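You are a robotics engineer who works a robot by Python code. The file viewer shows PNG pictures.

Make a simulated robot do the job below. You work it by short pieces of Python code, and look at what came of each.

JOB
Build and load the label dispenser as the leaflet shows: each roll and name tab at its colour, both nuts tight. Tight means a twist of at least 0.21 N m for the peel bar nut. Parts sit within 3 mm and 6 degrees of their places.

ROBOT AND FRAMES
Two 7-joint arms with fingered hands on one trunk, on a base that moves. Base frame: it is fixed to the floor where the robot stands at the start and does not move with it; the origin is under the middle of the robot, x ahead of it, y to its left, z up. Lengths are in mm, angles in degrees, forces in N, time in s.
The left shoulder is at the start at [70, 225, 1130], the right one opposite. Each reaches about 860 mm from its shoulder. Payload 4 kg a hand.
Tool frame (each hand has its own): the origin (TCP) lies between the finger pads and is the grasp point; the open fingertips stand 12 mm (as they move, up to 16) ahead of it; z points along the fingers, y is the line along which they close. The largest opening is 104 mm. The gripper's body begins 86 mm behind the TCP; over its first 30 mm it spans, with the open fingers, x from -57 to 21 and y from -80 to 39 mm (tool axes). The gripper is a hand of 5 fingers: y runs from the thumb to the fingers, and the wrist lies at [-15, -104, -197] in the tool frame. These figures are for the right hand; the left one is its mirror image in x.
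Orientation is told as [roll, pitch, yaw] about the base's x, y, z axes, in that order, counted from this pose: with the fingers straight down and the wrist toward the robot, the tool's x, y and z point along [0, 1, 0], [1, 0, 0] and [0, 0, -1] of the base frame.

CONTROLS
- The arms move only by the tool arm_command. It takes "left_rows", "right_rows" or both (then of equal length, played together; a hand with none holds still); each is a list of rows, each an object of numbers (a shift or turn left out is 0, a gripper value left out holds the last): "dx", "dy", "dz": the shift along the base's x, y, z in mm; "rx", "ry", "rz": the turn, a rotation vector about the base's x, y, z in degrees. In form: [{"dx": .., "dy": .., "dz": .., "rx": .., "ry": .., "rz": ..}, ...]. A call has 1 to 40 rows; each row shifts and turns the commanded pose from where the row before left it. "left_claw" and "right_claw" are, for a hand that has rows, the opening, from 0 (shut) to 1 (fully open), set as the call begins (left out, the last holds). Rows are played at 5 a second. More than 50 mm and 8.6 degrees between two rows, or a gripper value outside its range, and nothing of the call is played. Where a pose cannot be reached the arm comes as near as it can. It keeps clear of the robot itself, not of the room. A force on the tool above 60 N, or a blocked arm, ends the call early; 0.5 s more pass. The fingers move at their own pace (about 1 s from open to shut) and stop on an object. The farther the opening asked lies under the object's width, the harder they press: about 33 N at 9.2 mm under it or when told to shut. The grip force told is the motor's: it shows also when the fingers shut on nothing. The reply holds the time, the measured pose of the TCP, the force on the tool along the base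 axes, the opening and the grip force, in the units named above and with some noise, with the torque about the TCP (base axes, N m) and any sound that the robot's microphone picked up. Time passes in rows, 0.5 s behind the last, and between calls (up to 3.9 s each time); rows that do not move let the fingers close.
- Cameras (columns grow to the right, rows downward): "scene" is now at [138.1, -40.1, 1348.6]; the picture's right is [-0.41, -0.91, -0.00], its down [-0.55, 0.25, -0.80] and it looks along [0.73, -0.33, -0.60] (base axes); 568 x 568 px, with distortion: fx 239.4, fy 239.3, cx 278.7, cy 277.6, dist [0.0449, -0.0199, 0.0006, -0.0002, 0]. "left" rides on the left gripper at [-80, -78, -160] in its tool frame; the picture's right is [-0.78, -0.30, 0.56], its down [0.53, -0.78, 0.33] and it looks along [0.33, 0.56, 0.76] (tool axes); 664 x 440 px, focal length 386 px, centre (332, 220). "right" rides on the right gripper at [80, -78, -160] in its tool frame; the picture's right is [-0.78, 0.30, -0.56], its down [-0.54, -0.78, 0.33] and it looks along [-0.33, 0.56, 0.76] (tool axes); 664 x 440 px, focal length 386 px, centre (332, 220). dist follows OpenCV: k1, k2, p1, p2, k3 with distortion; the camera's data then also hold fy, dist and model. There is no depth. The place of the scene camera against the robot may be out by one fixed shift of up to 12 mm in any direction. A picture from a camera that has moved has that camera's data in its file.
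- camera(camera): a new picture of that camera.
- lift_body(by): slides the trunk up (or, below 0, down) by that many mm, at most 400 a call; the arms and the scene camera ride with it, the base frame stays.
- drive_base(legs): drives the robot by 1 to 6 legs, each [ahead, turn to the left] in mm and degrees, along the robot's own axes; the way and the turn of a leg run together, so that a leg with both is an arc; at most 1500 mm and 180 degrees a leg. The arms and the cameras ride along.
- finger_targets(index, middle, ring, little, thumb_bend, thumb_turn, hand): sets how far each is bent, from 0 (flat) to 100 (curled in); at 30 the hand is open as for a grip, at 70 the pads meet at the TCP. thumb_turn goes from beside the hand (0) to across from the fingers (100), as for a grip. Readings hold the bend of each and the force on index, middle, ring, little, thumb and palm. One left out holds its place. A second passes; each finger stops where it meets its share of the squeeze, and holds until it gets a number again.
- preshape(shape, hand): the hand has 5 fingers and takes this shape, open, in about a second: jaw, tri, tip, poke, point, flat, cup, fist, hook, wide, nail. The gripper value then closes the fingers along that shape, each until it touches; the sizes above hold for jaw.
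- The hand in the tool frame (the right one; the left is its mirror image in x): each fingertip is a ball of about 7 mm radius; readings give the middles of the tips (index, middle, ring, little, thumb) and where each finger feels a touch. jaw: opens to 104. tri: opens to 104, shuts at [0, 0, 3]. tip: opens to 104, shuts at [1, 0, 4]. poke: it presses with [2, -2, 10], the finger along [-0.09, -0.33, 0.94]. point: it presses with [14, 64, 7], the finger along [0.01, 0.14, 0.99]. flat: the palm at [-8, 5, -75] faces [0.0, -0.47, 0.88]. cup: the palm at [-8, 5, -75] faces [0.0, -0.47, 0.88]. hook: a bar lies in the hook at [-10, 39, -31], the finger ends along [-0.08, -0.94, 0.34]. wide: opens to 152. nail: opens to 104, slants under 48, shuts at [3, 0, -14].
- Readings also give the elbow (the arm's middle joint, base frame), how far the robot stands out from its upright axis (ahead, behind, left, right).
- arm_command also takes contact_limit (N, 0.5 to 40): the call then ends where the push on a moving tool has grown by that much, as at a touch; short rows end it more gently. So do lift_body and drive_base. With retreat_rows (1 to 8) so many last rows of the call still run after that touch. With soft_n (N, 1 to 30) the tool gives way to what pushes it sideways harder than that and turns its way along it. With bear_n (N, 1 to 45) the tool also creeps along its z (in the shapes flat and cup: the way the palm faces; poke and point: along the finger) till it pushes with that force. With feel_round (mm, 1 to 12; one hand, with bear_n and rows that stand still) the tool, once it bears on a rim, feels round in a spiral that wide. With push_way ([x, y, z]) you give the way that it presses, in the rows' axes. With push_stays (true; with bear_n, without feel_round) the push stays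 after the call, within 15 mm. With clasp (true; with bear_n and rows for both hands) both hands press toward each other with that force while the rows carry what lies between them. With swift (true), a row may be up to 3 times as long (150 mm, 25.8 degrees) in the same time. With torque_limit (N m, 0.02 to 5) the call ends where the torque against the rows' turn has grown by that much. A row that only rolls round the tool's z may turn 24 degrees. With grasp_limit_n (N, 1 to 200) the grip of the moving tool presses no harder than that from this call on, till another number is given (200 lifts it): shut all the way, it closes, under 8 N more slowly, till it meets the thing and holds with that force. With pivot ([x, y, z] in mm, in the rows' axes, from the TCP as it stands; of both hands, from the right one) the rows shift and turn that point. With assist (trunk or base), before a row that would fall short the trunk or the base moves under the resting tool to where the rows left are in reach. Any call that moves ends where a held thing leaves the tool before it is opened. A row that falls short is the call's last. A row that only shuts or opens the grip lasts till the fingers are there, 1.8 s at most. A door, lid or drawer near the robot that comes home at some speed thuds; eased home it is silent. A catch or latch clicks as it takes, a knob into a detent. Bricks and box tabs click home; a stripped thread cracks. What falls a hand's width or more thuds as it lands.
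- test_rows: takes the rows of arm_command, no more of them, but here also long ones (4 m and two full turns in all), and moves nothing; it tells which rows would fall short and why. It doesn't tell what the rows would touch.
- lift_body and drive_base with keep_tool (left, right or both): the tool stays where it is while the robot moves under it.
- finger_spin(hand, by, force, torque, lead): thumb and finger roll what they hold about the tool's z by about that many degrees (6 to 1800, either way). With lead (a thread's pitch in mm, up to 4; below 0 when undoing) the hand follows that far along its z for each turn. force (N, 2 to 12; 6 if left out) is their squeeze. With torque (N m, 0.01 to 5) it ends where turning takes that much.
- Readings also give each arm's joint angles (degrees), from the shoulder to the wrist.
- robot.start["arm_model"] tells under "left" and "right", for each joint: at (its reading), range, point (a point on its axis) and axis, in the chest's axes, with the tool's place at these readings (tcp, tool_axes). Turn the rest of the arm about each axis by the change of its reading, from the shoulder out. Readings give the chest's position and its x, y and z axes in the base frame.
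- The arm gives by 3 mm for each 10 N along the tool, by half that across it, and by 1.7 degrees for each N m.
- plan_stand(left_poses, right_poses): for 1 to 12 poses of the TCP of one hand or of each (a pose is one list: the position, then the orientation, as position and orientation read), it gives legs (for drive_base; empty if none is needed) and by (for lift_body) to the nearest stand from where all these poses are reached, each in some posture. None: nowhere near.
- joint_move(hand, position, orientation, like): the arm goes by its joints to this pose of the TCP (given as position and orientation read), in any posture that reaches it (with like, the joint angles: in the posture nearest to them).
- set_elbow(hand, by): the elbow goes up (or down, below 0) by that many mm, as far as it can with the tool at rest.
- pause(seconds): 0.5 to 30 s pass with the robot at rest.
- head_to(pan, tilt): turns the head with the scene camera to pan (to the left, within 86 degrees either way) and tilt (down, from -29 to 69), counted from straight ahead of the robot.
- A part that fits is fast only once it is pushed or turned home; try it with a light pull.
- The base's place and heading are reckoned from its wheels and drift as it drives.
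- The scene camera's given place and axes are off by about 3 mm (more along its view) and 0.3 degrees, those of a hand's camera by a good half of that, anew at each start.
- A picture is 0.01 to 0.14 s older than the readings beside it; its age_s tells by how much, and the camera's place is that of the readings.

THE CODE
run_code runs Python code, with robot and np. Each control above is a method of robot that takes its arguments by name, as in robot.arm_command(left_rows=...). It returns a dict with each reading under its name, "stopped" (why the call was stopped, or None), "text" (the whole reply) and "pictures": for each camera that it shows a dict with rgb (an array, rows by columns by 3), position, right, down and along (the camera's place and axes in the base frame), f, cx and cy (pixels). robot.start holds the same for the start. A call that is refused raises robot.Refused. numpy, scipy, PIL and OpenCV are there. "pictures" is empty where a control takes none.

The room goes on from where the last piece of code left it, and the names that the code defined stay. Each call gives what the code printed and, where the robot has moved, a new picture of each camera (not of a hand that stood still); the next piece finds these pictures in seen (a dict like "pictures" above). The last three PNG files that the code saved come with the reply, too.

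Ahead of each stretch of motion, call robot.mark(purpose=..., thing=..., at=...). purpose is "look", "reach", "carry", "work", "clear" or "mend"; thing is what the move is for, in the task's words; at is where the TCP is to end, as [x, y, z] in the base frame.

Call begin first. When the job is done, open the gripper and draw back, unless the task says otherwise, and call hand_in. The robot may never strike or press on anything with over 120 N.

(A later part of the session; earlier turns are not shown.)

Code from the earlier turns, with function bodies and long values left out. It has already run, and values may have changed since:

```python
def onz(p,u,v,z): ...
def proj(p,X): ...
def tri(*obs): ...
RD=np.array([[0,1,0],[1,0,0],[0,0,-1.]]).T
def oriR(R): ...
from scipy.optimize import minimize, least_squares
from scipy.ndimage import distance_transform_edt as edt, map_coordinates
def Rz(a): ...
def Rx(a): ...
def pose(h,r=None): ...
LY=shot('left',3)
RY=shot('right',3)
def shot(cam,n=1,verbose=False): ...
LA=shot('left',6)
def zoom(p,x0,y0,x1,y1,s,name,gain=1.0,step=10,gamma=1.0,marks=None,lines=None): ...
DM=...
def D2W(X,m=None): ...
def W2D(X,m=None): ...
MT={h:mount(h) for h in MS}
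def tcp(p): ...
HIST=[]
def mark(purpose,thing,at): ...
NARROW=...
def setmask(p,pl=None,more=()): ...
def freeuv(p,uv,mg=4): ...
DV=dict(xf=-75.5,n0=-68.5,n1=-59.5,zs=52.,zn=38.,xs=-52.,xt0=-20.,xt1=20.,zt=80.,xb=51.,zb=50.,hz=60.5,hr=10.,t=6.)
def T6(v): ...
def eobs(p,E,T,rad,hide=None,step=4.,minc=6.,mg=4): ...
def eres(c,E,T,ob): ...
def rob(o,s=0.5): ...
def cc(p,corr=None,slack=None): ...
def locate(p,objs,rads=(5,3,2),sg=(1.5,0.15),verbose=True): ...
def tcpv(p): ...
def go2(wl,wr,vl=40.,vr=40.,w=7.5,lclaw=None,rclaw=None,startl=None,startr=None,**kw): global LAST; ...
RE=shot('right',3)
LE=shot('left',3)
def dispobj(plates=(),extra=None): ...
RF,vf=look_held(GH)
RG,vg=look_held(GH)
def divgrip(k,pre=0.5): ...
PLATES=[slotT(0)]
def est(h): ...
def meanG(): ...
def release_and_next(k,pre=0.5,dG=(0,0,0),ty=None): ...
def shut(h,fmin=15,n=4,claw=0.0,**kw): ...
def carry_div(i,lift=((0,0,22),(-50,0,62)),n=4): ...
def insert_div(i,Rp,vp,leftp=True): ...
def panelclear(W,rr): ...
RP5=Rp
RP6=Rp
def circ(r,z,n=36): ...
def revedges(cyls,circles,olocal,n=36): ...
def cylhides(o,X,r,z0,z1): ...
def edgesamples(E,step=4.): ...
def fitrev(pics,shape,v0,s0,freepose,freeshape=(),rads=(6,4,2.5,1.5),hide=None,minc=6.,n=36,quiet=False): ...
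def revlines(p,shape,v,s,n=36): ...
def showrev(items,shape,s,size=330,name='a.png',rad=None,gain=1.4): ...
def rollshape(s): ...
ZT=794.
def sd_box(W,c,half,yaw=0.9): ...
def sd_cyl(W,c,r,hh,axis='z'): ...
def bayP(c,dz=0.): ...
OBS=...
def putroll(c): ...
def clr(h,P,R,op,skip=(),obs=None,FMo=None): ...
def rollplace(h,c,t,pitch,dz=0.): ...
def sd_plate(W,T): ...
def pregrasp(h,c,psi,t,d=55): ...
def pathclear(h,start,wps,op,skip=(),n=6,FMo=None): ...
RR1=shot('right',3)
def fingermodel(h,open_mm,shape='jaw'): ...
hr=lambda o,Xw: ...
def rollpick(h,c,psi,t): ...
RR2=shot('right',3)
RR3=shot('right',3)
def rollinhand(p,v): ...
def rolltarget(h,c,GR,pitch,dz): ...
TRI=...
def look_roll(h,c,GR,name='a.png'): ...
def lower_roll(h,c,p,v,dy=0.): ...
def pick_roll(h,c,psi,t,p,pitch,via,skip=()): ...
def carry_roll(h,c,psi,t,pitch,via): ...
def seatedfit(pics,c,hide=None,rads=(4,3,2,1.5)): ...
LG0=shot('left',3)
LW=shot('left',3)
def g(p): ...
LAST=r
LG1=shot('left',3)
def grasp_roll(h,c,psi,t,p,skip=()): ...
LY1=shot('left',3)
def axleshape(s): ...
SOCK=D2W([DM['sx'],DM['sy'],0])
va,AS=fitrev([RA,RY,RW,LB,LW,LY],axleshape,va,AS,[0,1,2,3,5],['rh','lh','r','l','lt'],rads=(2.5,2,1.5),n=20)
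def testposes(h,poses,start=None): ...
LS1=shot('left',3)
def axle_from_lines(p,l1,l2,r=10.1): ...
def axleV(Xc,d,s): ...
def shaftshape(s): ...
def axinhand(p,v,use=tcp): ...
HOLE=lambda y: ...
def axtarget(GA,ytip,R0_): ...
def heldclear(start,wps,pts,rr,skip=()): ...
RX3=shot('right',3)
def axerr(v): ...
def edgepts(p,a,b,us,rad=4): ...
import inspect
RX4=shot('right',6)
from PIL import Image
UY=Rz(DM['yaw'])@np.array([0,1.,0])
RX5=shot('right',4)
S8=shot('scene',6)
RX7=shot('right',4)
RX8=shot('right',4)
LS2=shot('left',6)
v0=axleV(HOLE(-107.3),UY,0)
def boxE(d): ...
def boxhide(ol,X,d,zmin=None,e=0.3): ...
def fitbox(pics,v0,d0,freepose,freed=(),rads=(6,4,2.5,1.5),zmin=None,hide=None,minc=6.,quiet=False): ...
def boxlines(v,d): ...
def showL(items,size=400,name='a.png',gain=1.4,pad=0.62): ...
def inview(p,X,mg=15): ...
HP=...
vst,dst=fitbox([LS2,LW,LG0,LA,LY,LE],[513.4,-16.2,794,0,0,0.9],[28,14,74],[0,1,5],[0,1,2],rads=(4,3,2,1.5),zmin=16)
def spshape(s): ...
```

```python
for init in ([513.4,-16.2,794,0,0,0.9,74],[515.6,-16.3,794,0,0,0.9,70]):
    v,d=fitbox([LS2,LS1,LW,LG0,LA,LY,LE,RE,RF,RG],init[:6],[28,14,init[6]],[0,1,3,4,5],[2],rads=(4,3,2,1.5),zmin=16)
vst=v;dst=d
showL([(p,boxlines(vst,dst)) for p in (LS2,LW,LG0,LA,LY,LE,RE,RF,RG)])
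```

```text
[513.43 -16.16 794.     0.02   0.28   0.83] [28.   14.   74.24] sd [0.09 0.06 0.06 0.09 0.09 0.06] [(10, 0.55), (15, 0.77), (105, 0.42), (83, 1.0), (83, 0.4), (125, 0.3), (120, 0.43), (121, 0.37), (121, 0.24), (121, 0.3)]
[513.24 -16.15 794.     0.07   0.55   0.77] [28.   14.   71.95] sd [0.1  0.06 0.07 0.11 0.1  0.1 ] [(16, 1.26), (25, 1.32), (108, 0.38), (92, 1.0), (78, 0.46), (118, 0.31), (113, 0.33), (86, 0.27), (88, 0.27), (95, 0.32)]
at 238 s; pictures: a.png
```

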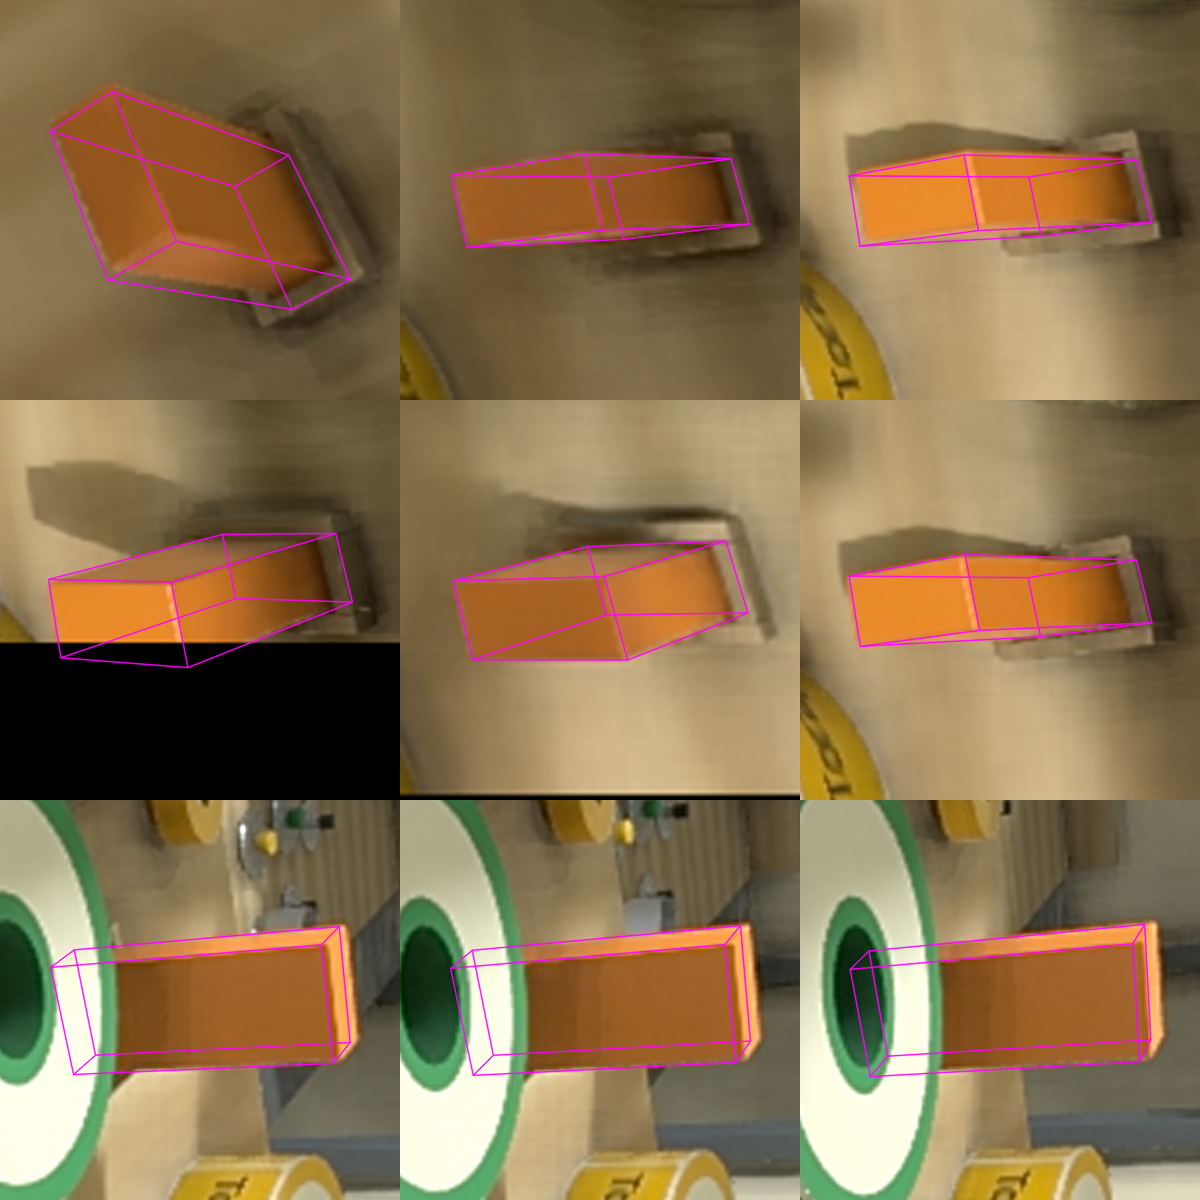

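```python
dst=np.array([28,14,74.2])
for p in (LS2,LS1):
    v,_=fitbox([p],[515,-16,793,0,0,0.9],dst,[0,1,2,5],rads=(6,4,3,2,1.5),zmin=16); print(tcp(p)[0])
vstL=v
sp1,e=tri((cc(RR1),*(np.array(proj(cc(RR1),[650,-638,824]))+[-2.5,-12])),(cc(RX4),315.5,203.5)); print(sp1,e)
SPS=dict(r=10,ri=4.5,h=30)
vsp1,SPS=fitrev([RR1,RR2,RR3,RX4,RX3],spshape,[sp1[0],sp1[1],794,0,0,0],dict(r=10,ri=4.5,h=sp1[2]-794),[0,1],['r','ri','h'],rads=(6,4,2.5,1.5))
showrev([(p,vsp1) for p in (RR1,RR2,RR3,RX4)],spshape,SPS,name='b.png')
showL([(LS2,boxlines(vstL,dst))],size=600)
```

```text
[516.15 -15.96 789.25   0.     0.    -0.02] [28.  14.  74.2] sd [0.24 0.29 0.61 0.34] [(96, 0.12)]
[514.02 -15.1  908.7 ]
[516.19 -15.7  788.94   0.     0.    -0.01] [28.  14.  74.2] sd [0.24 0.3  0.62 0.36] [(96, 0.15)]
[514.11 -14.78 908.36]
[ 638.96 -621.94  834.11] [0.1, 0.1]
[ 640.34 -623.28  794.      0.      0.      0.  ] {'r': 9.39, 'ri': 4.14, 'h': 38.09} sd [0.07 0.05 0.03 0.04 0.07] [(8, 0.5), (10, 0.35), (9, 0.34), (83, 0.12), (83, 0.12)]
at 238 s; pictures: b.png, a.png
```

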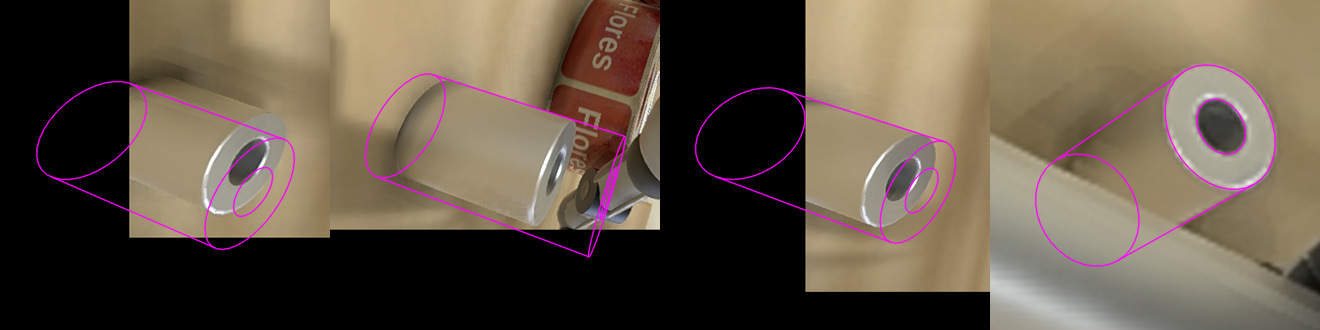

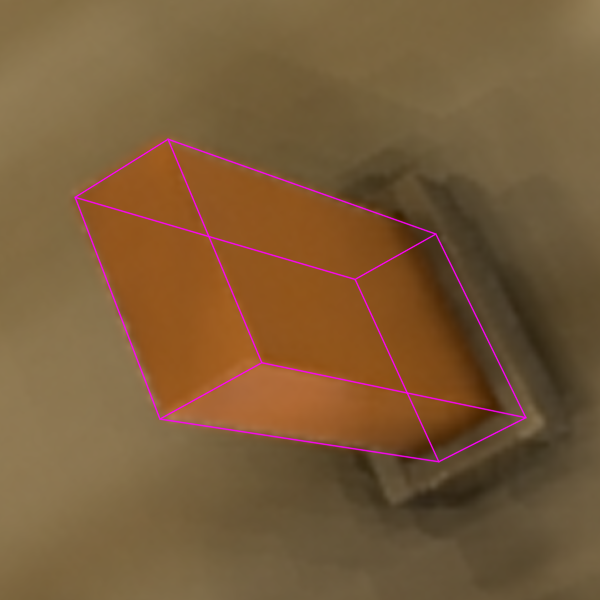

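```python
for p in (RR1,RR2,RR3): 
    m=np.zeros((440,664),np.uint8); f=1-m; f[0,:]=0;f[-1,:]=0;f[:,0]=0;f[:,-1]=0; p['sd0']=p.get('sd'); p['sd']=edt(f)
X=onz(cc(RX4),315.5,203.5,822); print(X)
vsp1,SPS=fitrev([RR1,RR2,RR3,RX4,RX3],spshape,[X[0],X[1],794,0,0,0],dict(r=10,ri=4.5,h=28),[0,1],['r','ri','h'],rads=(7,5,3,2,1.5))
showrev([(p,vsp1) for p in (RR1,RR2,RR3,RX4)],spshape,SPS,name='b.png')
# second spacer, tabs from the scene camera, corrected by the first spacer
zoom(S8,320,250,410,350,12,'a.png',1.4,10,0.8,marks=[vsp1[:3]+[0,0,SPS['h']]]);
```

```text
[ 647.44 -628.33  822.  ]
[ 648.   -627.36  794.      0.      0.      0.  ] {'r': 9.83, 'ri': 4.55, 'h': 27.92} sd [0.04 0.03 0.02 0.02 0.03] [(26, 0.71), (57, 0.36), (78, 0.14), (50, 0.73), (50, 0.73)]
at 238 s; pictures: b.png, a.png
```

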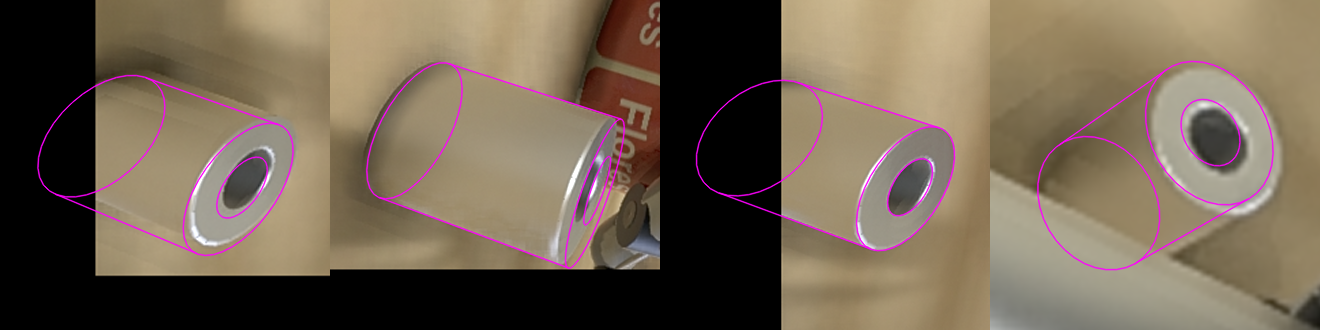

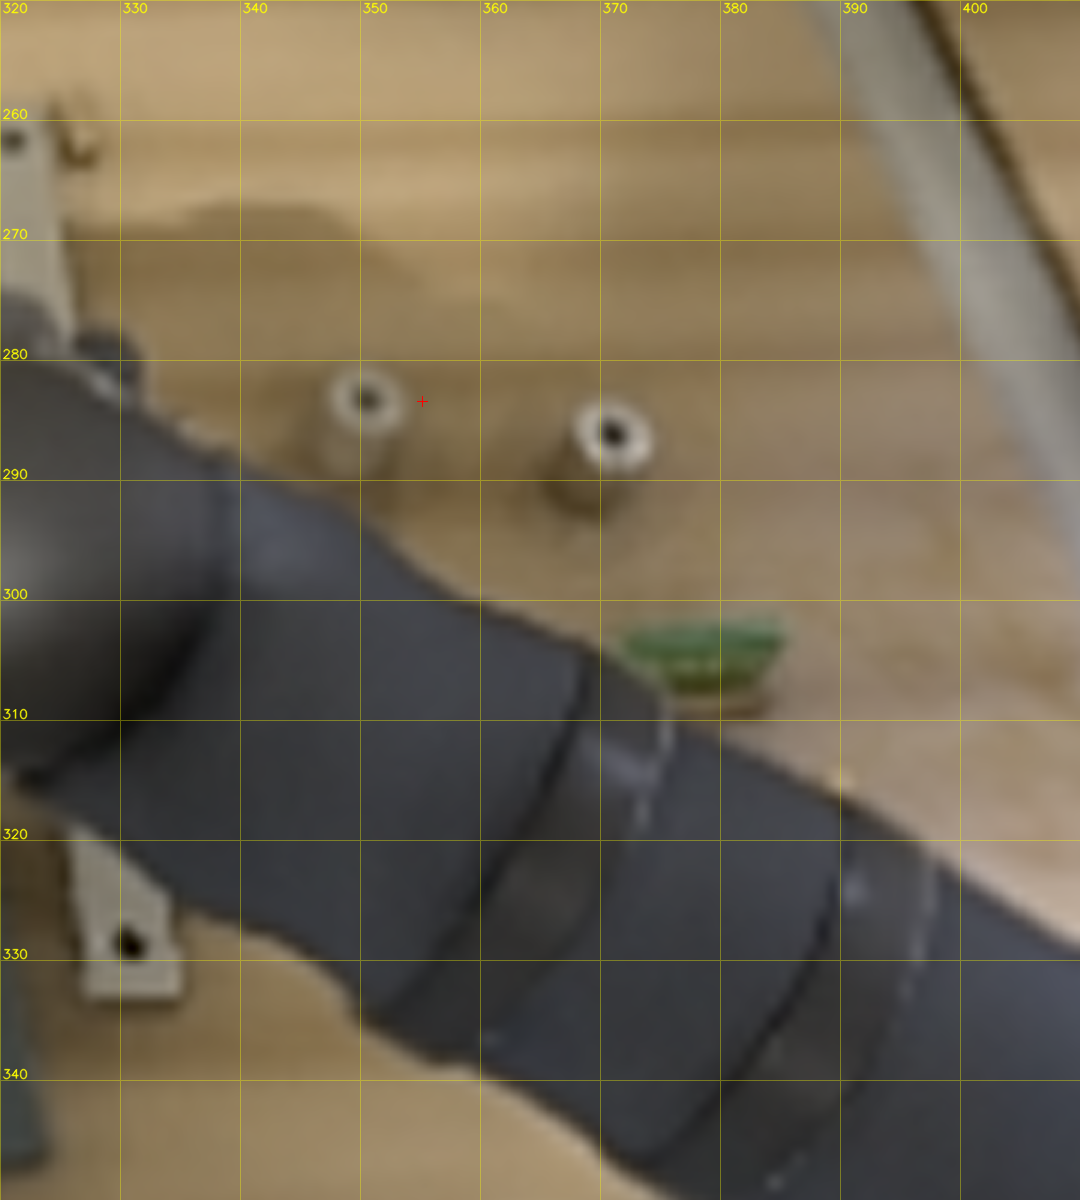

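```python
print(DM); print(DV)
def rollershape(s):
    cy=[];ci=[]; g=s['g']/2; p=52.0
    for i in range(5):
        y=(i-2)*p; cy.append((s['rs'],y-g,s['rs'],y+g))
        if i<4: cy.append((s['r'],y+g,s['r'],y+p-g)); ci+=[(s['r'],y+g),(s['r'],y+p-g)]
    cy+=[(s['rc'],-s['L'],s['rc'],-2*p-g),(s['rc'],2*p+g,s['rc'],s['L'])]
    ci+=[(s['rc'],-s['L']),(s['rc'],-2*p-g),(s['rc'],2*p+g),(s['rc'],s['L'])]
    return cy,ci
ROS=dict(r=7.,rs=4.,g=13.,rc=7.,L=118.)
vro=axleV(np.array([727,-65,808.]),UY,0); print(vro)
ims=[]
for p in (LS2,LY1,LW,LG1):
    L=revlines(p,rollershape,vro,ROS); uv=proj(cc(p),np.vstack(L)); print(uv.min(0),uv.max(0))
showrev([(p,vro) for p in (LS2,LY1,LW,LG1)],rollershape,ROS,size=480,name='b.png')
```

```text
{'x': 587.6531239971278, 'y': -338.19485961292963, 'z': 806.8616912568086, 'yaw': 0.9143701236206239, 'pitch': 52.144474427620956, 'gap': 7.277628697974097, 'rx': 28.104265489933038, 'rw': 11.879218683750025, 'rh': 21.504384197812772, 'endw': 5.984430458603263, 'f0': -80.34016253674449, 'f1': -74.85662831403516, 'b0': 50.532078778032236, 'b1': 55.72413848743937, 'rl': 114.35622052570349, 'rdh': 9.904734019364572, 'bx0': -135.41746184372045, 'bx1': 60.64021013730909, 'by0': -165.7016107219114, 'by1': 150.14588750107552, 'tx': -123.33643337577033, 'tw': 13.93631768672114, 'tl': 48.01115808787397, 'th': 9.0469043476707, 'tiw': 6.953564516582573, 'til': 41.168619183790064, 'sx': 0.7177476584642247, 'sy': -141.29166363179567, 'sw': 37.0861236279636, 'sl': 23.235057764547868, 'sh': 12.226234698207811, 'siw': 29.188428733488514, 'sil': 15.057866803274214}
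{'xf': -74.04544339316601, 'n0': -67.1019960585017, 'n1': -57.33307030167968, 'zs': 51.32562655229952, 'zn': 37.43838397583938, 'xs': -50.030066541823864, 'xt0': -19.794293321186053, 'xt1': 19.976411987900274, 'zt': 79.49027236167409, 'xb': 49.87916964483475, 'zb': 43.69243330441222, 'hz': 60.5, 'hr': 10.848082061273606, 't': 5.9684526241710785, 'z0': -0.26902182205860997}
[727.   -65.   808.   -90.     0.     0.91]
[283.39 -28.57] [491.85 164.85]
[ 335.05 -252.4 ] [463.54 214.1 ]
[327.37 222.13] [357.9  415.99]
[321.27 192.31] [383.83 386.24]
at 238 s; pictures: b.png
```

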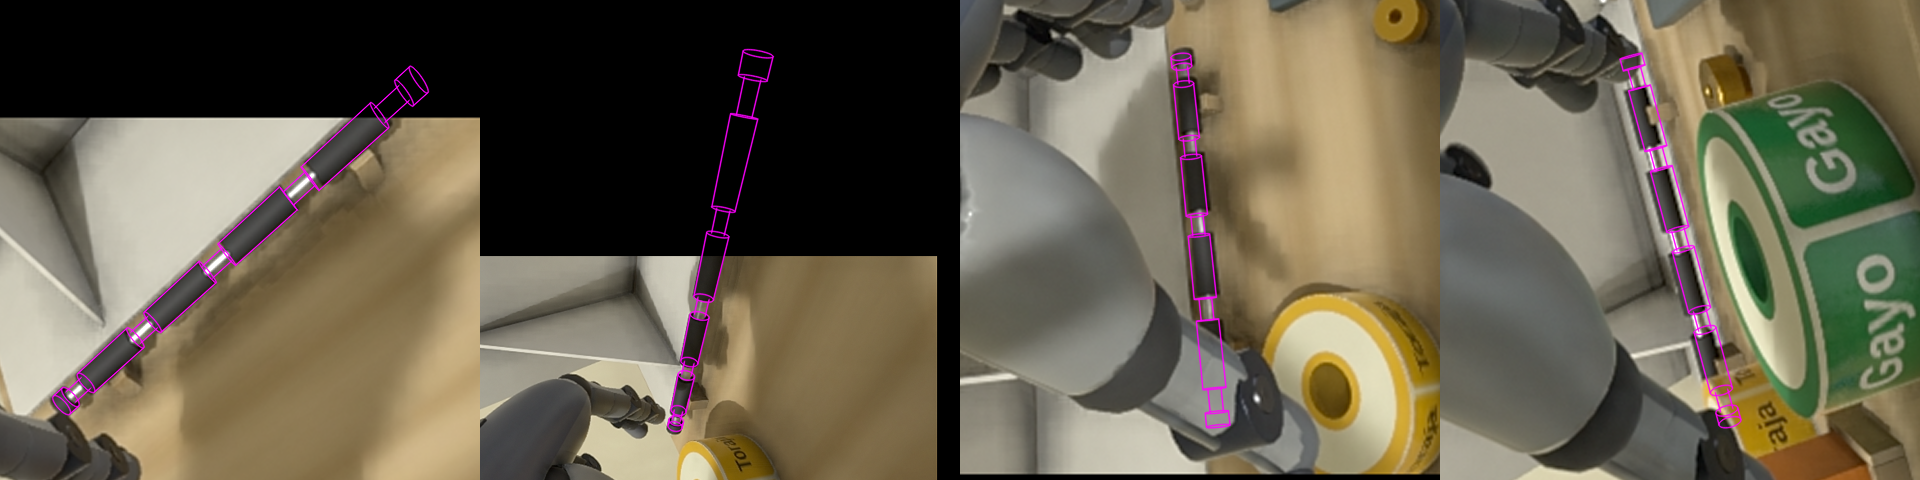

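```python
vro,ROS=fitrev([LS2,LY1,LW,LG1,LY,RY],rollershape,[727,-65,811,-90,0,0.91],ROS,[0,1,2,5],['r','rs','g','rc','L'],rads=(5,3,2,1.5))
showrev([(p,vro) for p in (LS2,LY1,LW,LG1,LY,RY,RP5,RP6)],rollershape,ROS,size=400,name='b.png')
def nutshape(s): return [(s['r'],0,s['r'],s['h'])],[(s['r'],s['h']),(s['ri'],s['h']),(s['r'],0)]
NS=dict(r=14,ri=4.5,h=14)
vnB,NS=fitrev([LS2,LW,LG1,LY,RY,RP5,RP6,LA,LE],nutshape,[560.2,-150.6,794,0,0,0],NS,[0,1],['r','ri','h'],rads=(4,3,2,1.5))
showrev([(p,vnB) for p in (LS2,LW,LG1,LY,RY,RP5,RP6,LA)],nutshape,NS,size=300,name='a.png')
```

```text
[720.81 -66.08 811.66 -90.     0.     0.66] {'r': 7.22, 'rs': 1.45, 'g': 14.02, 'rc': 7.34, 'L': 116.72} sd [0.06 0.03 0.04 0.03 0.03 0.09 0.06 0.07 0.12] [(251, 0.64), (181, 0.27), (306, 0.41), (315, 0.35), (279, 0.54), (384, 0.36)]
[ 560.41 -150.41  794.      0.      0.      0.  ] {'r': 13.8, 'ri': 3.76, 'h': 14.13} sd [0.06 0.04 0.04 0.04 0.07] [(24, 0.73), (91, 0.53), (55, 0.47), (88, 0.16), (91, 0.29), (11, 0.51), (8, 0.57), (86, 0.12), (89, 0.18)]
at 238 s; pictures: b.png, a.png
```

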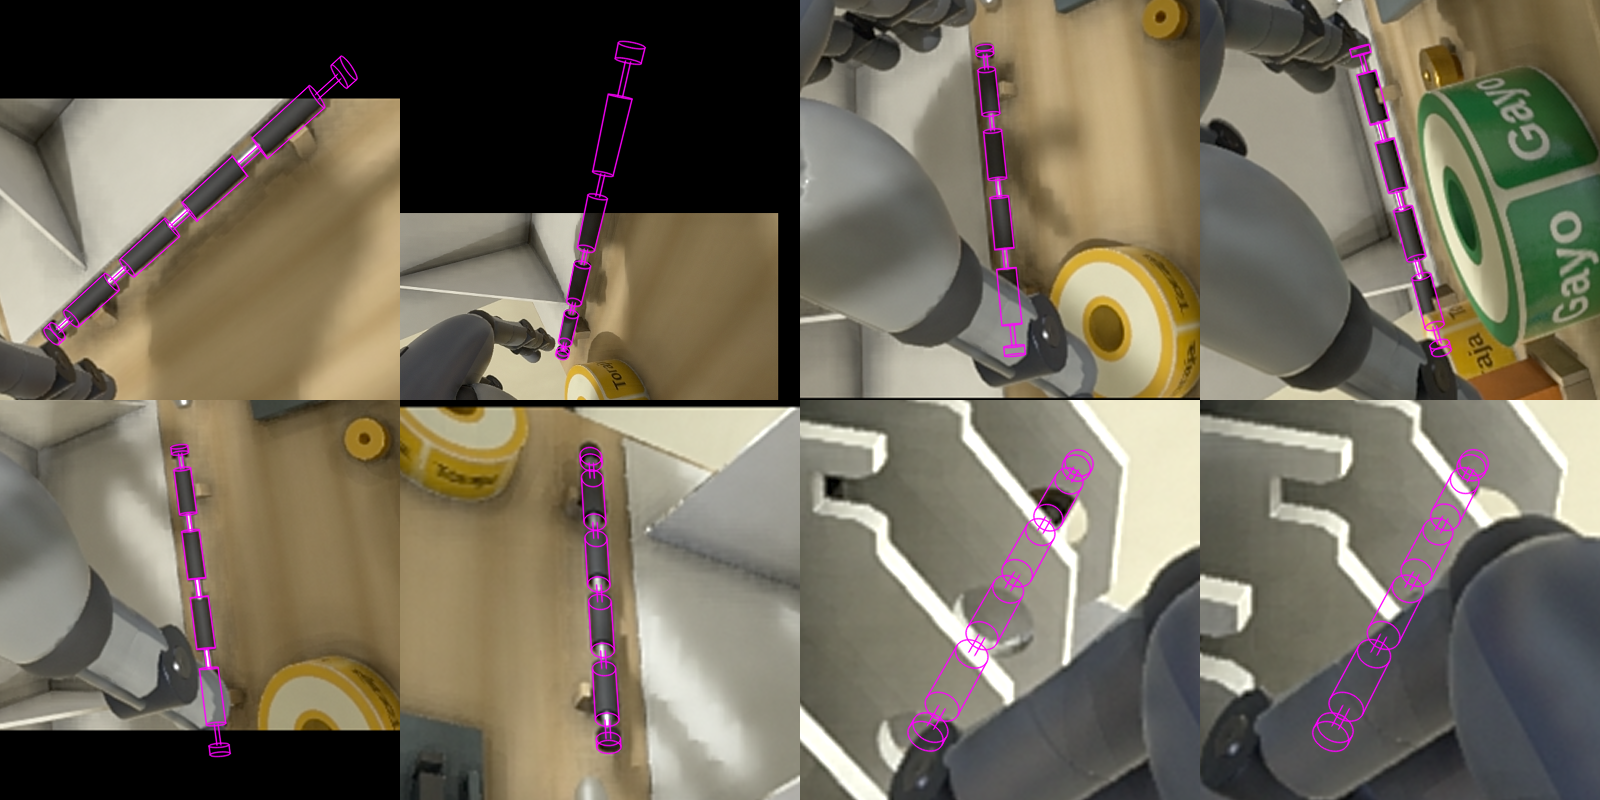

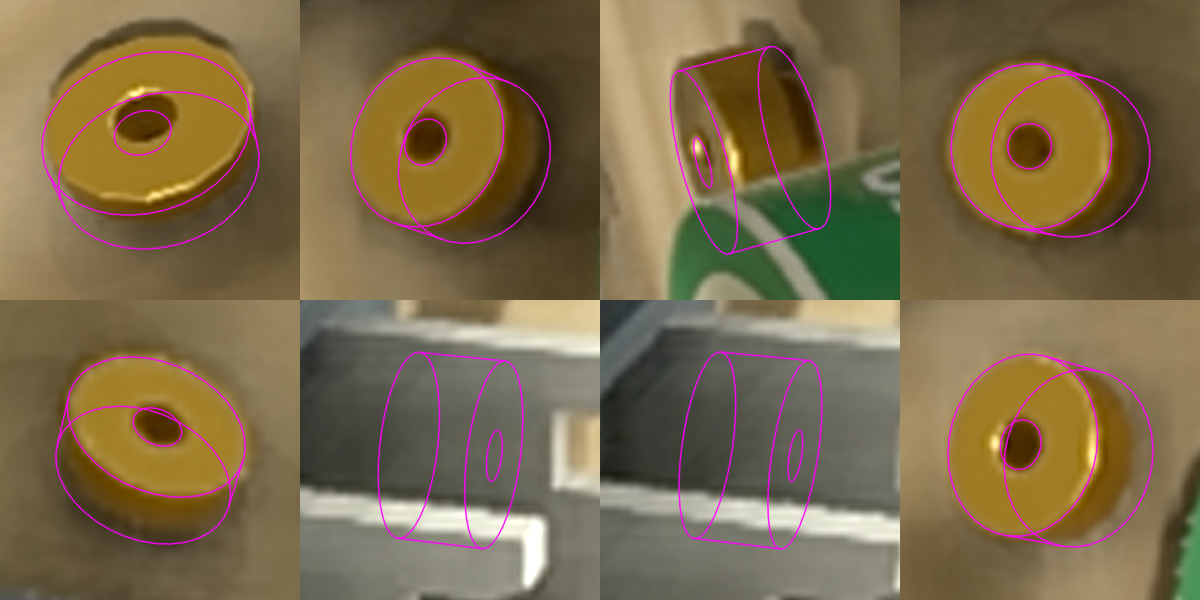

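```python
ROS['rs']=4.0
def revobj(p,shape,v,s,hide=None,n=36):
    T=T6(v); cy,ci=shape(s); ol=(cc(p)['position']-T[0])@T[1]
    def hd(o,Xw,X):
        h=np.zeros(len(X),bool)
        for r0,z0,r1,z1 in cy: h|=cylhides(ol,X,min(r0,r1),min(z0,z1),max(z0,z1))
        return h|hide(o,Xw) if hide else h
    return (revedges(cy,ci,ol,n),T,hd)
def boxobj(v,d,zmin=None,hide=None):
    T=T6(v)
    def hd(o,Xw,X):
        h=boxhide((o-T[0])@T[1],X,d,zmin); return h|hide(o,Xw) if hide else h
    return (boxE(d),T,hd)
def nutshape(s): return [(s['r'],s['hb'],s['r'],s['h'])],[(s['r'],s['h']),(s['ri'],s['h']),(s['r'],s['hb'])]
NS['hb']=4.
vnB,NS=fitrev([LW,LG1,LY,RY,LA,LE],nutshape,vnB,NS,[0,1],['r','ri','h','hb'],rads=(3,2,1.5))
vst=np.array([513.43,-16.16,794,0,0.2,0.85])
def rollerblack(s):
    cy,ci=rollershape(s); return [c for c in cy if c[0]>5],ci
LS2['slack']=np.zeros(6)
locate(LS2,[boxobj(vst,dst,16),revobj(LS2,nutshape,vnB,NS),revobj(LS2,rollerblack,vro,ROS),dispobj(PLATES)],rads=(7,5,3,2,1.5))
print(tcp(LS2)[0],oriR(tcp(LS2)[1]),tcpv(LS2)[0],oriR(tcpv(LS2)[1]),pose('left')[0],LAST['left_orientation'])
zoom(cc(LS2),260,0,664,440,2.6,'a.png',1.5,0,0.8,lines=boxlines(vst,dst)+revlines(LS2,nutshape,vnB,NS)+revlines(LS2,rollershape,vro,ROS));
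```

```text
[ 560.39 -150.35  794.      0.      0.      0.  ] {'r': 13.82, 'ri': 3.77, 'h': 14.17, 'hb': 5.14} sd [0.06 0.05 0.04 0.05 0.08 0.18] [(90, 0.52), (47, 0.37), (89, 0.13), (91, 0.25), (96, 0.12), (95, 0.18)]
left n 498 med 0.31 slack [-1.3   2.03  1.12  0.16  0.21  0.35]
[514.02 -15.1  908.7 ] [4.86 0.02 0.87] [513.7  -13.18 907.89] [4.85 0.16 0.46] [512.9 -14.5 908.5] [4.8, 0.0, 0.7]
at 238 s; pictures: a.png
```

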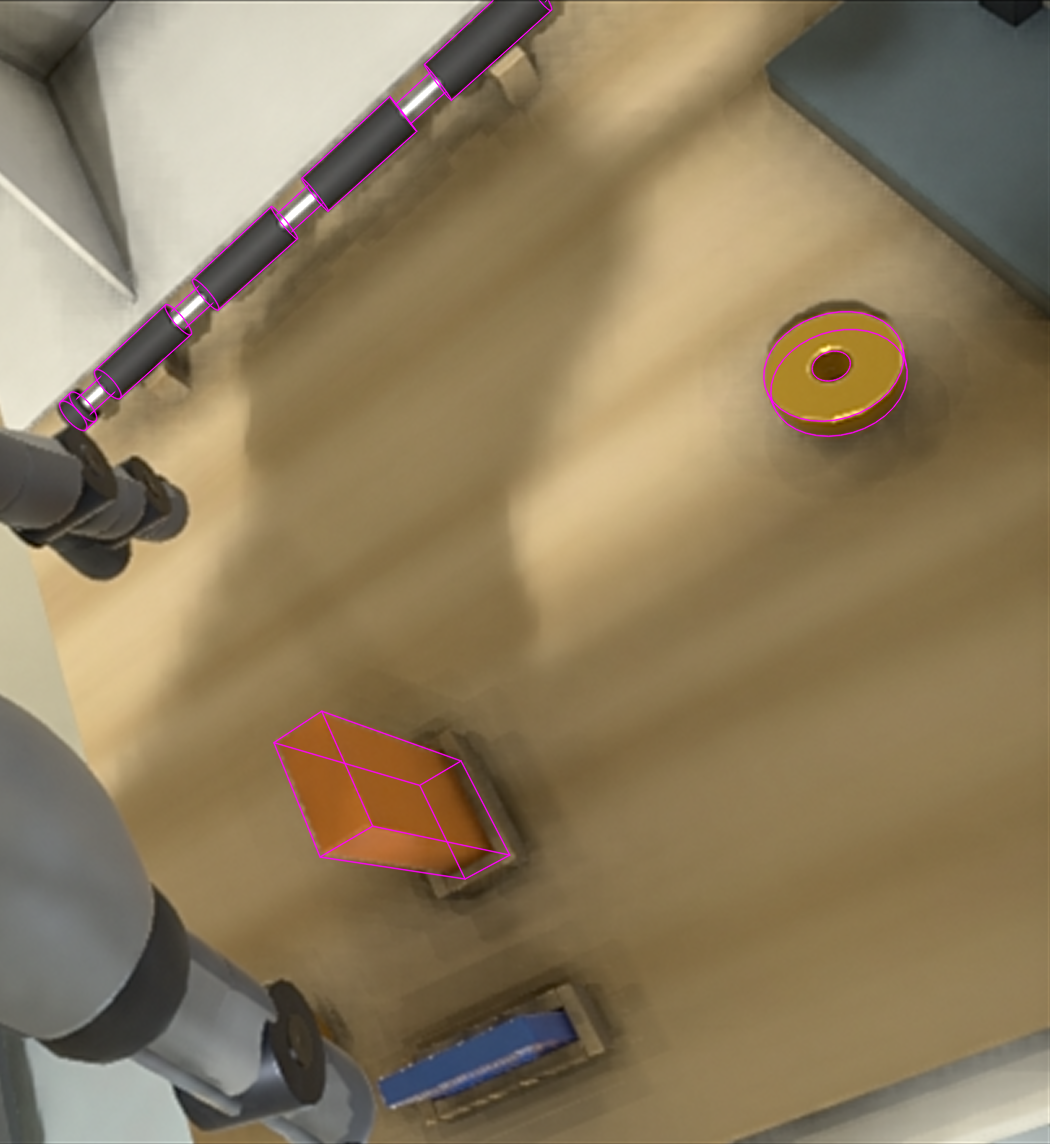

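```python
seenw=[]
for r in HIST:
    for h in('left','right'):
        if h+'_fingertips' in r:
            w=r[h+'_grip_width']; t=np.array(r[h+'_fingertips'])
            if t[2][2]<-30 and all(abs(w-a)>4 or h!=b for a,b in seenw): seenw.append((w,h)); print(h,w,np.round(t,1).tolist())
```

```text
right 103.0 [[9.0, 57.5, 3.2], [-8.8, 58.7, 3.7], [-24.8, -7.0, -54.8], [-36.1, -7.5, -62.5], [0.1, -60.3, 1.4]]
right 90.7 [[8.6, 49.6, 4.9], [-9.1, 48.6, 3.9], [-23.6, -6.9, -60.0], [-36.0, -8.3, -66.2], [-0.2, -49.7, 3.8]]
right 83.2 [[8.7, 48.5, 3.7], [-8.6, 48.2, 4.0], [-23.9, -7.5, -62.4], [-36.6, -8.1, -68.2], [0.5, -48.8, 2.7]]
right 96.2 [[9.1, 57.9, 2.7], [-9.2, 58.2, 4.1], [-25.1, -6.5, -56.0], [-37.5, -8.8, -62.5], [0.7, -58.6, 1.9]]
left 102.0 [[-7.9, 57.7, 3.3], [9.0, 59.1, 4.2], [25.0, -7.2, -55.0], [37.3, -7.6, -60.6], [-0.3, -60.0, 2.2]]
left 83.2 [[-8.8, 49.0, 4.4], [8.7, 49.3, 4.0], [25.0, -6.8, -62.0], [36.7, -8.0, -67.6], [0.0, -49.1, 3.2]]
left 87.8 [[-9.0, 48.8, 4.5], [9.3, 49.6, 4.3], [23.6, -7.1, -60.7], [36.0, -6.9, -66.5], [0.5, -48.8, 3.7]]
right 43.6 [[8.0, 29.2, 4.1], [-8.6, 29.0, 3.9], [-25.1, -6.5, -56.0], [-37.5, -8.8, -62.5], [-0.1, -29.5, 3.4]]
right 4.2 [[6.6, 3.8, 1.7], [-10.1, 0.9, -0.4], [-23.2, -5.8, -63.7], [-37.4, -5.8, -70.0], [0.0, -2.1, -1.2]]
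right 61.2 [[8.9, 38.7, 4.6], [-8.9, 38.0, 3.6], [-24.4, -6.7, -54.8], [-36.2, -8.1, -62.0], [-0.4, -39.1, 3.1]]
at 238 s; pictures: none, as the robot has not moved
```

```python
POSTL=np.array([493.5,-210.6,860.7]); POSTR=np.array([497.5,-468.3,860.7]); print(W2D(POSTL),W2D(POSTR))
OBS['axle']=lambda W:np.minimum(sd_cyl(W,HOLE(-119.4),15.3,12.1,'y'),sd_cyl(W,HOLE(8),10,116,'y'))
OBS['roller']=lambda W:sd_cyl(W,vro[:3],7.3,117,'y')
ROLF=D2W([-62.2,0,41.8])
OB2=dict(OBS); OB2['roller']=lambda W:sd_cyl(W,ROLF,7.3,117,'y'); OB2['stop']=lambda W:sd_box(W,D2W([0.7,-141.3,37]),[14,7,37])
for nm,Pp in (('R',POSTR),('L',POSTL)):
    out=[]
    for yaw in range(-75,76,15):
        R=Rz(yaw)@RD; P=np.array([Pp[0],Pp[1],806.9+28-9+4])
        out.append((yaw,clr('right',P,R,20,skip=('postL','postR','base'),obs=OB2,FMo=fingermodel('right',20,'tri'))[:2],clr('right',P,R,32,skip=('postL','postR','base'),obs=OB2,FMo=fingermodel('right',32,'tri'))[0],testposes('right',[(P+[0,0,60],R),(P,R)])[:9]))
    print(nm); [print('  ',o) for o in out]
RST=Rz(0.9)@Rx(5)@RD
Pst=np.array([513.4,-16.55,865.2]); Psk=D2W([0.72,-141.3-0.35,0])+[0,0,71.2]
print(clr('left',Psk,RST,28,skip=('stop',),FMo=fingermodel('left',28,'tri')),clr('left',Psk,RST,44,skip=('stop',),FMo=fingermodel('left',44,'tri')),clr('left',Psk,RST,28,skip=('stop','axle'),FMo=fingermodel('left',28,'tri')))
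```

```text
[-92.1  129.08  53.84] [ -92.22 -128.65   53.84]
R
   (-75, (11.4, 'pl4'), 12.5, 'right han')
   (-60, (18.1, 'pl4'), 19.8, 'every row')
   (-45, (16.6, 'roller'), 19.9, 'every row')
   (-30, (10.0, 'roller'), 12.4, 'every row')
   (-15, (3.2, 'roller'), 4.2, 'every row')
   (0, (-5.2, 'roller'), -5.2, 'every row')
   (15, (-12.6, 'roller'), -12.8, 'every row')
   (30, (-10.0, 'pl4'), -11.0, 'every row')
   (45, (-12.5, 'roller'), -12.7, 'every row')
   (60, (-9.7, 'pl4'), -10.0, 'every row')
   (75, (-6.2, 'pl4'), -6.4, 'every row')
L
   (-75, (-6.7, 'pl0'), -5.6, 'right han')
   (-60, (-8.9, 'pl0'), -10.3, 'every row')
   (-45, (-11.8, 'roller'), -13.2, 'every row')
   (-30, (-9.5, 'pl0'), -11.0, 'every row')
   (-15, (-12.4, 'roller'), -12.3, 'every row')
   (0, (-4.5, 'roller'), -4.6, 'every row')
   (15, (-1.9, 'pl0'), -1.9, 'every row')
   (30, (-1.5, 'pl0'), -1.5, 'every row')
   (45, (0.5, 'pl0'), 0.5, 'every row')
   (60, (1.5, 'pl0'), 1.5, 'every row')
   (75, (2.7, 'pl0'), 2.7, 'every row')
(0.7, 'axle', 6) (8.4, 'axle', 6) (9.0, 'blue', 21)
at 238 s; pictures: scene
```

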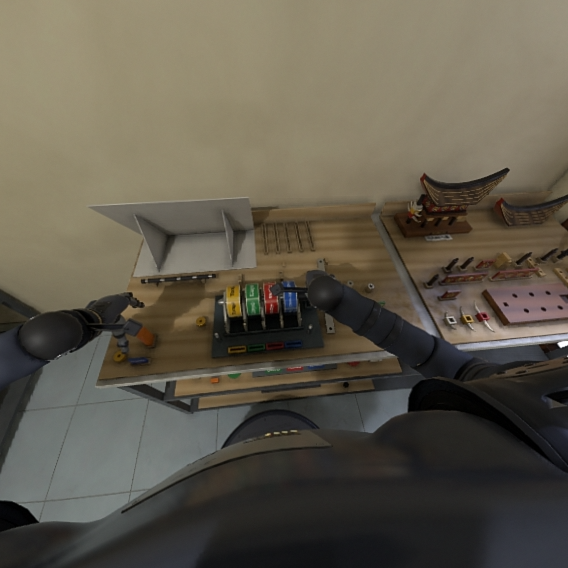

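```python
def fakecam(h,P,R):
    t,Rm=MT[h]; A=R@Rm
    return dict(cam=h,position=np.array(P)+R@t,right=A[:,0],down=A[:,1],along=A[:,2],f=RX8['f'],cx=RX8['cx'],cy=RX8['cy'])
def scn(S,u,v,z,ref):  # scene point on height z, corrected by a reference (u,v,X)
    return onz(S,u,v,z)-onz(S,ref[0],ref[1],ref[2][2])+ref[2]
SP1=np.r_[vsp1[:2],822.]; SP2=scn(S8,371.1,286.1,822,(350.5,283.3,SP1)); print(SP2)
tabs=[[570,-685,825],[530,-688,825],[485,-688,825]]
for P,yaw in (([560,-790,905],-10),([540,-790,905],-10),([540,-790,900],-25),([560,-800,900],-30)):
    R=Rz(yaw)@RD; c=fakecam('right',P,R); print(P,yaw,np.round(proj(c,[SP1,SP2]+tabs)).tolist(),testposes('right',[(P,R)])[:12])
```

```text
[ 631.82 -689.8   822.  ]
[560, -790, 905] -10 [[47.0, 91.0], [144.0, 161.0], [92.0, 242.0], [61.0, 315.0], [11.0, 413.0]] every row is
[540, -790, 905] -10 [[64.0, 69.0], [156.0, 137.0], [108.0, 211.0], [80.0, 278.0], [35.0, 366.0]] every row is
[540, -790, 900] -25 [[-27.0, 97.0], [105.0, 153.0], [77.0, 250.0], [69.0, 329.0], [50.0, 432.0]] every row is
[560, -800, 900] -30 [[-96.0, 147.0], [63.0, 193.0], [40.0, 307.0], [39.0, 396.0], [27.0, 512.0]] every row is
at 238 s; pictures: scene
```

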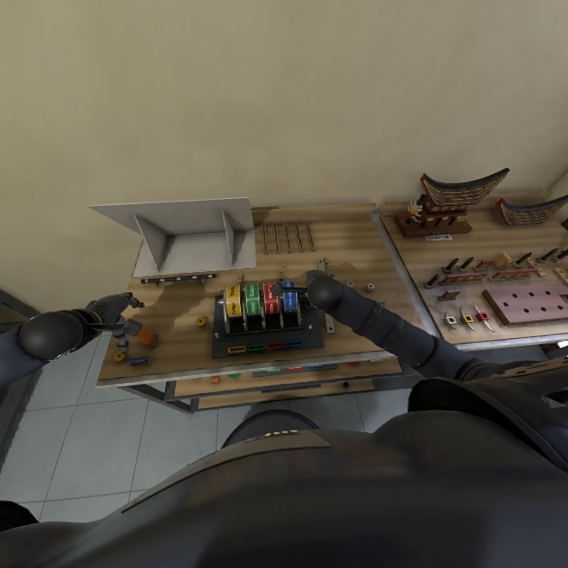

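```python
sr=est('right'); sr=(sr[0]+UY*1.5,sr[1])
sl=(np.array([513.5,-13.8,908.2]),est('left')[1])
RWAIT=np.array([540,-780,905.]); Rw=Rz(-10)@RD
mark('reach','orange stop',Pst)
r=go2([(Pst+[0,0,18],RST),(Pst,RST)],[(sr[0]-UY*25+[0,0,6],sr[1]),(RWAIT,Rw)],vl=[8,5],vr=[14,42],lclaw=0.5,rclaw=0.45,startl=sl,startr=sr)
LS3=shot('left',4); RT1=shot('right',6); S10=shot('scene',8)
setmask(LS3,TRI,[]) ; print(tcp(LS3)[0])
zoom(cc(LS3),230,120,500,400,3.5,'a.png',1.5,0,0.8,lines=boxlines(vst,dst));
zoom(S10,205,260,345,365,8,'b.png',1.4,0,0.8);
```

```text
t=240.4 stopped=None base=[111.3, -342.1, 9.4] chest=[113.5, -344.8, 1278.4]
 left: P=[513.2, -18.5, 864.7] o=[4.8, 0.0, 0.7] F=[0.3, 0.3, 0.0] M=[0.01, 0.01, 0.03] w=50.2 gf=0.0 ff=[0.0, 0.0, 0.0, 0.1, 0.0, 0.0] q=[35.2, 64.2, -70.5, 120.8, 18.7, -57.8, 62.0]
 right: P=[540.9, -780.7, 906.0] o=[-0.3, -0.1, -9.6] F=[0.5, -0.2, -0.1] M=[-0.01, 0.0, 0.0] w=46.3 gf=0.0 ff=[0.1, 0.0, 0.0, 0.0, 0.0, 0.1] q=[-54.8, 59.5, 34.2, 119.5, 39.1, -47.5, 40.1]
[513.56 -19.39 863.76]
at 240 s; pictures: scene, right, left, a.png, b.png
```

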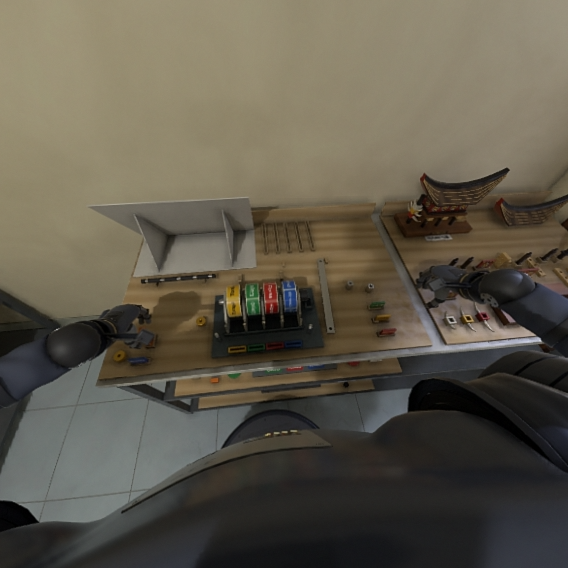

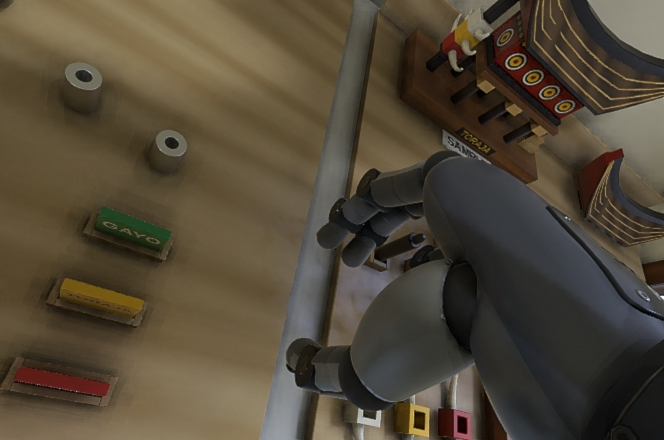

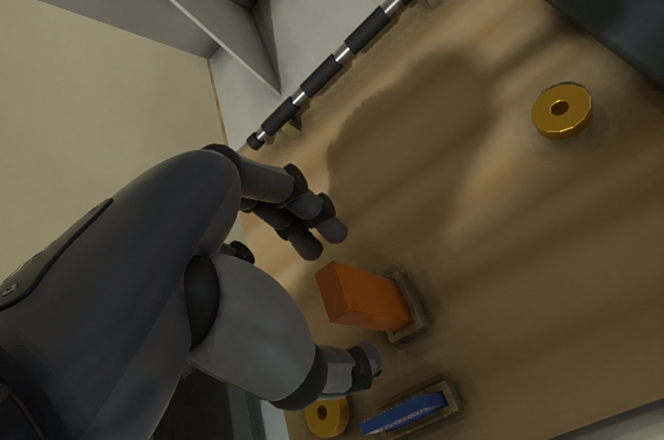

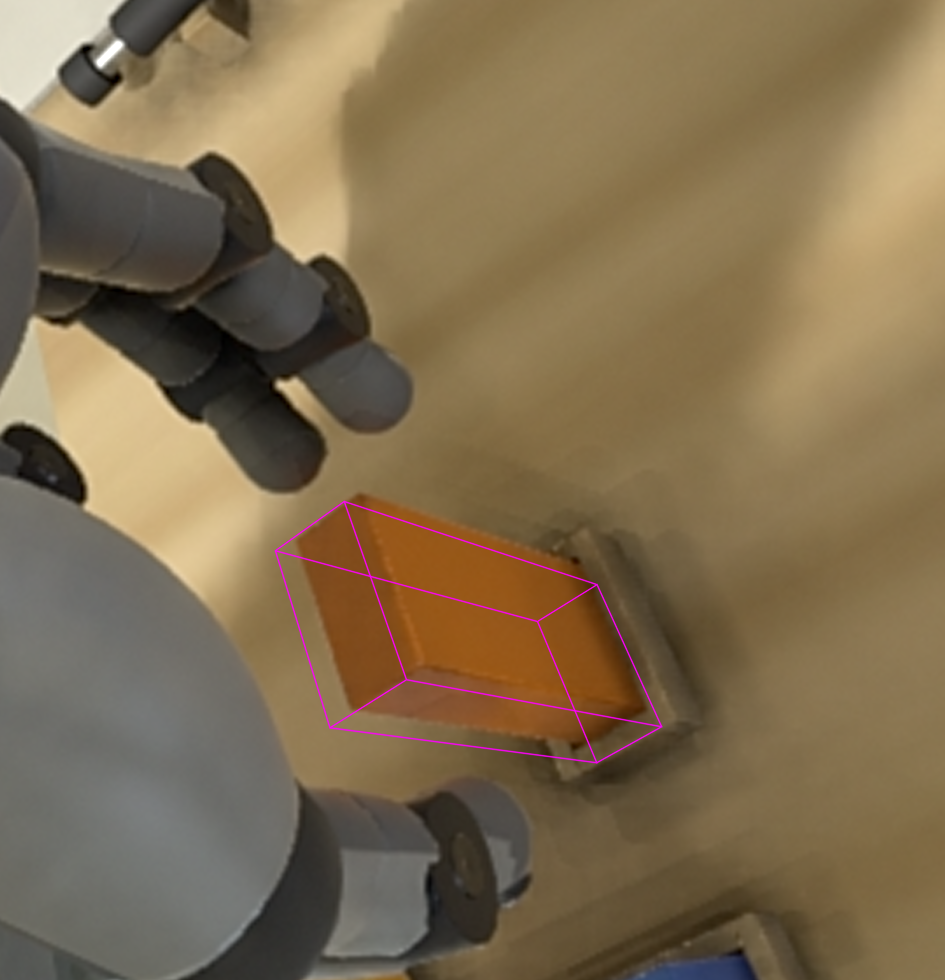

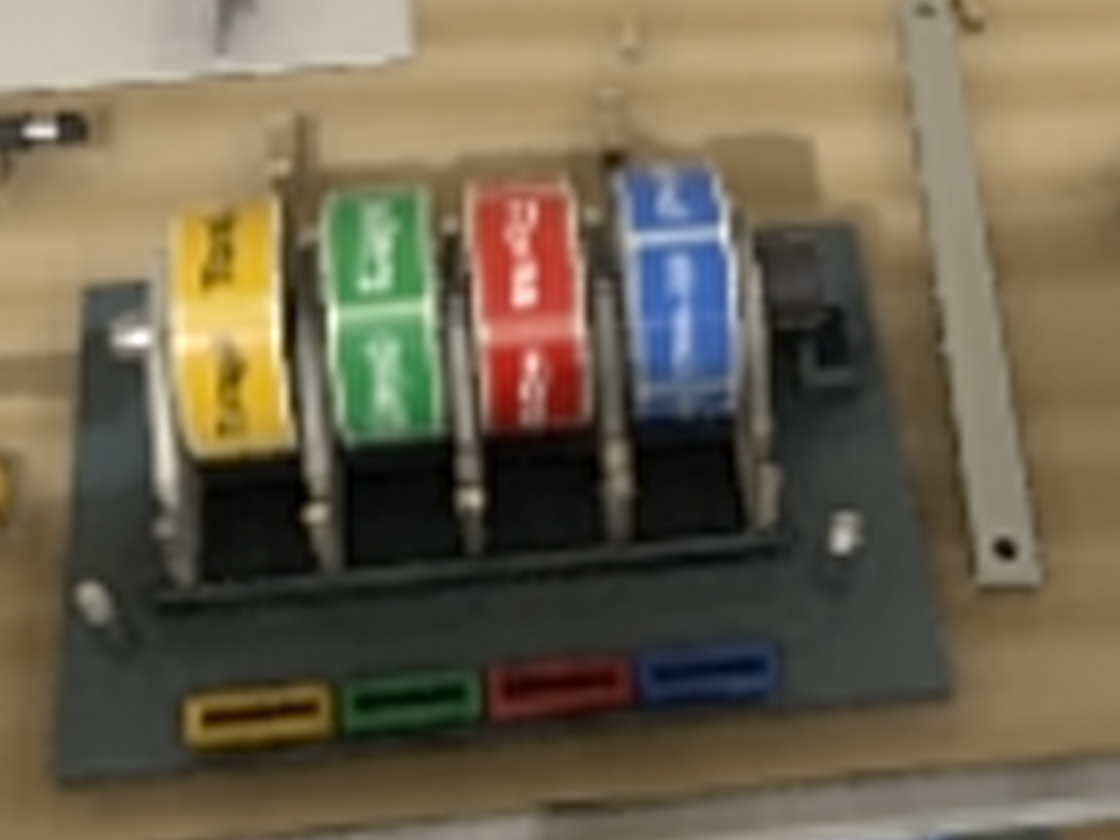

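```python
FING50=[np.array([[235,160],[300,160],[352,225],[345,248],[315,264],[285,255],[235,215]]),np.array([[310,338],[380,338],[385,395],[300,410]])]
setmask(LS3,NARROW,FING50); LS3['slack']=np.zeros(6)
locate(LS3,[boxobj(vst,dst,16),revobj(LS3,nutshape,vnB,NS),revobj(LS3,rollerblack,vro,ROS),dispobj(PLATES)],rads=(9,7,5,3,2,1.5))
P,R=tcpv(LS3); print(P,oriR(R)); print('stop top in tool',R.T@(vst[:3]+[0,0,74.2]-P))
v,_=fitbox([LS3],vst,dst,[0,1,2,5],rads=(3,2,1.5),zmin=16); print('stop top in tool',R.T@(v[:3]+[0,0,74.2]-P))
tips=np.array(LAST['left_fingertips'])@R.T+P
zoom(cc(LS3),230,120,500,440,3.2,'a.png',1.5,0,0.8,lines=boxlines(vst,dst),marks=tips[[0,1,4]]);
```

```text
left n 392 med 0.2 slack [-1.89  2.08  0.33  0.18  0.05  0.25]
[513.15 -17.01 864.17] [4.9  0.11 0.45]
stop top in tool [ 1.18  0.28 -3.94]
[516.17 -13.8  789.55   0.     0.2   -0.09] [28.  14.  74.2] sd [0.41 0.48 0.83 0.41] [(60, 0.2)]
stop top in tool [3.14 3.05 0.69]
at 240 s; pictures: a.png
```

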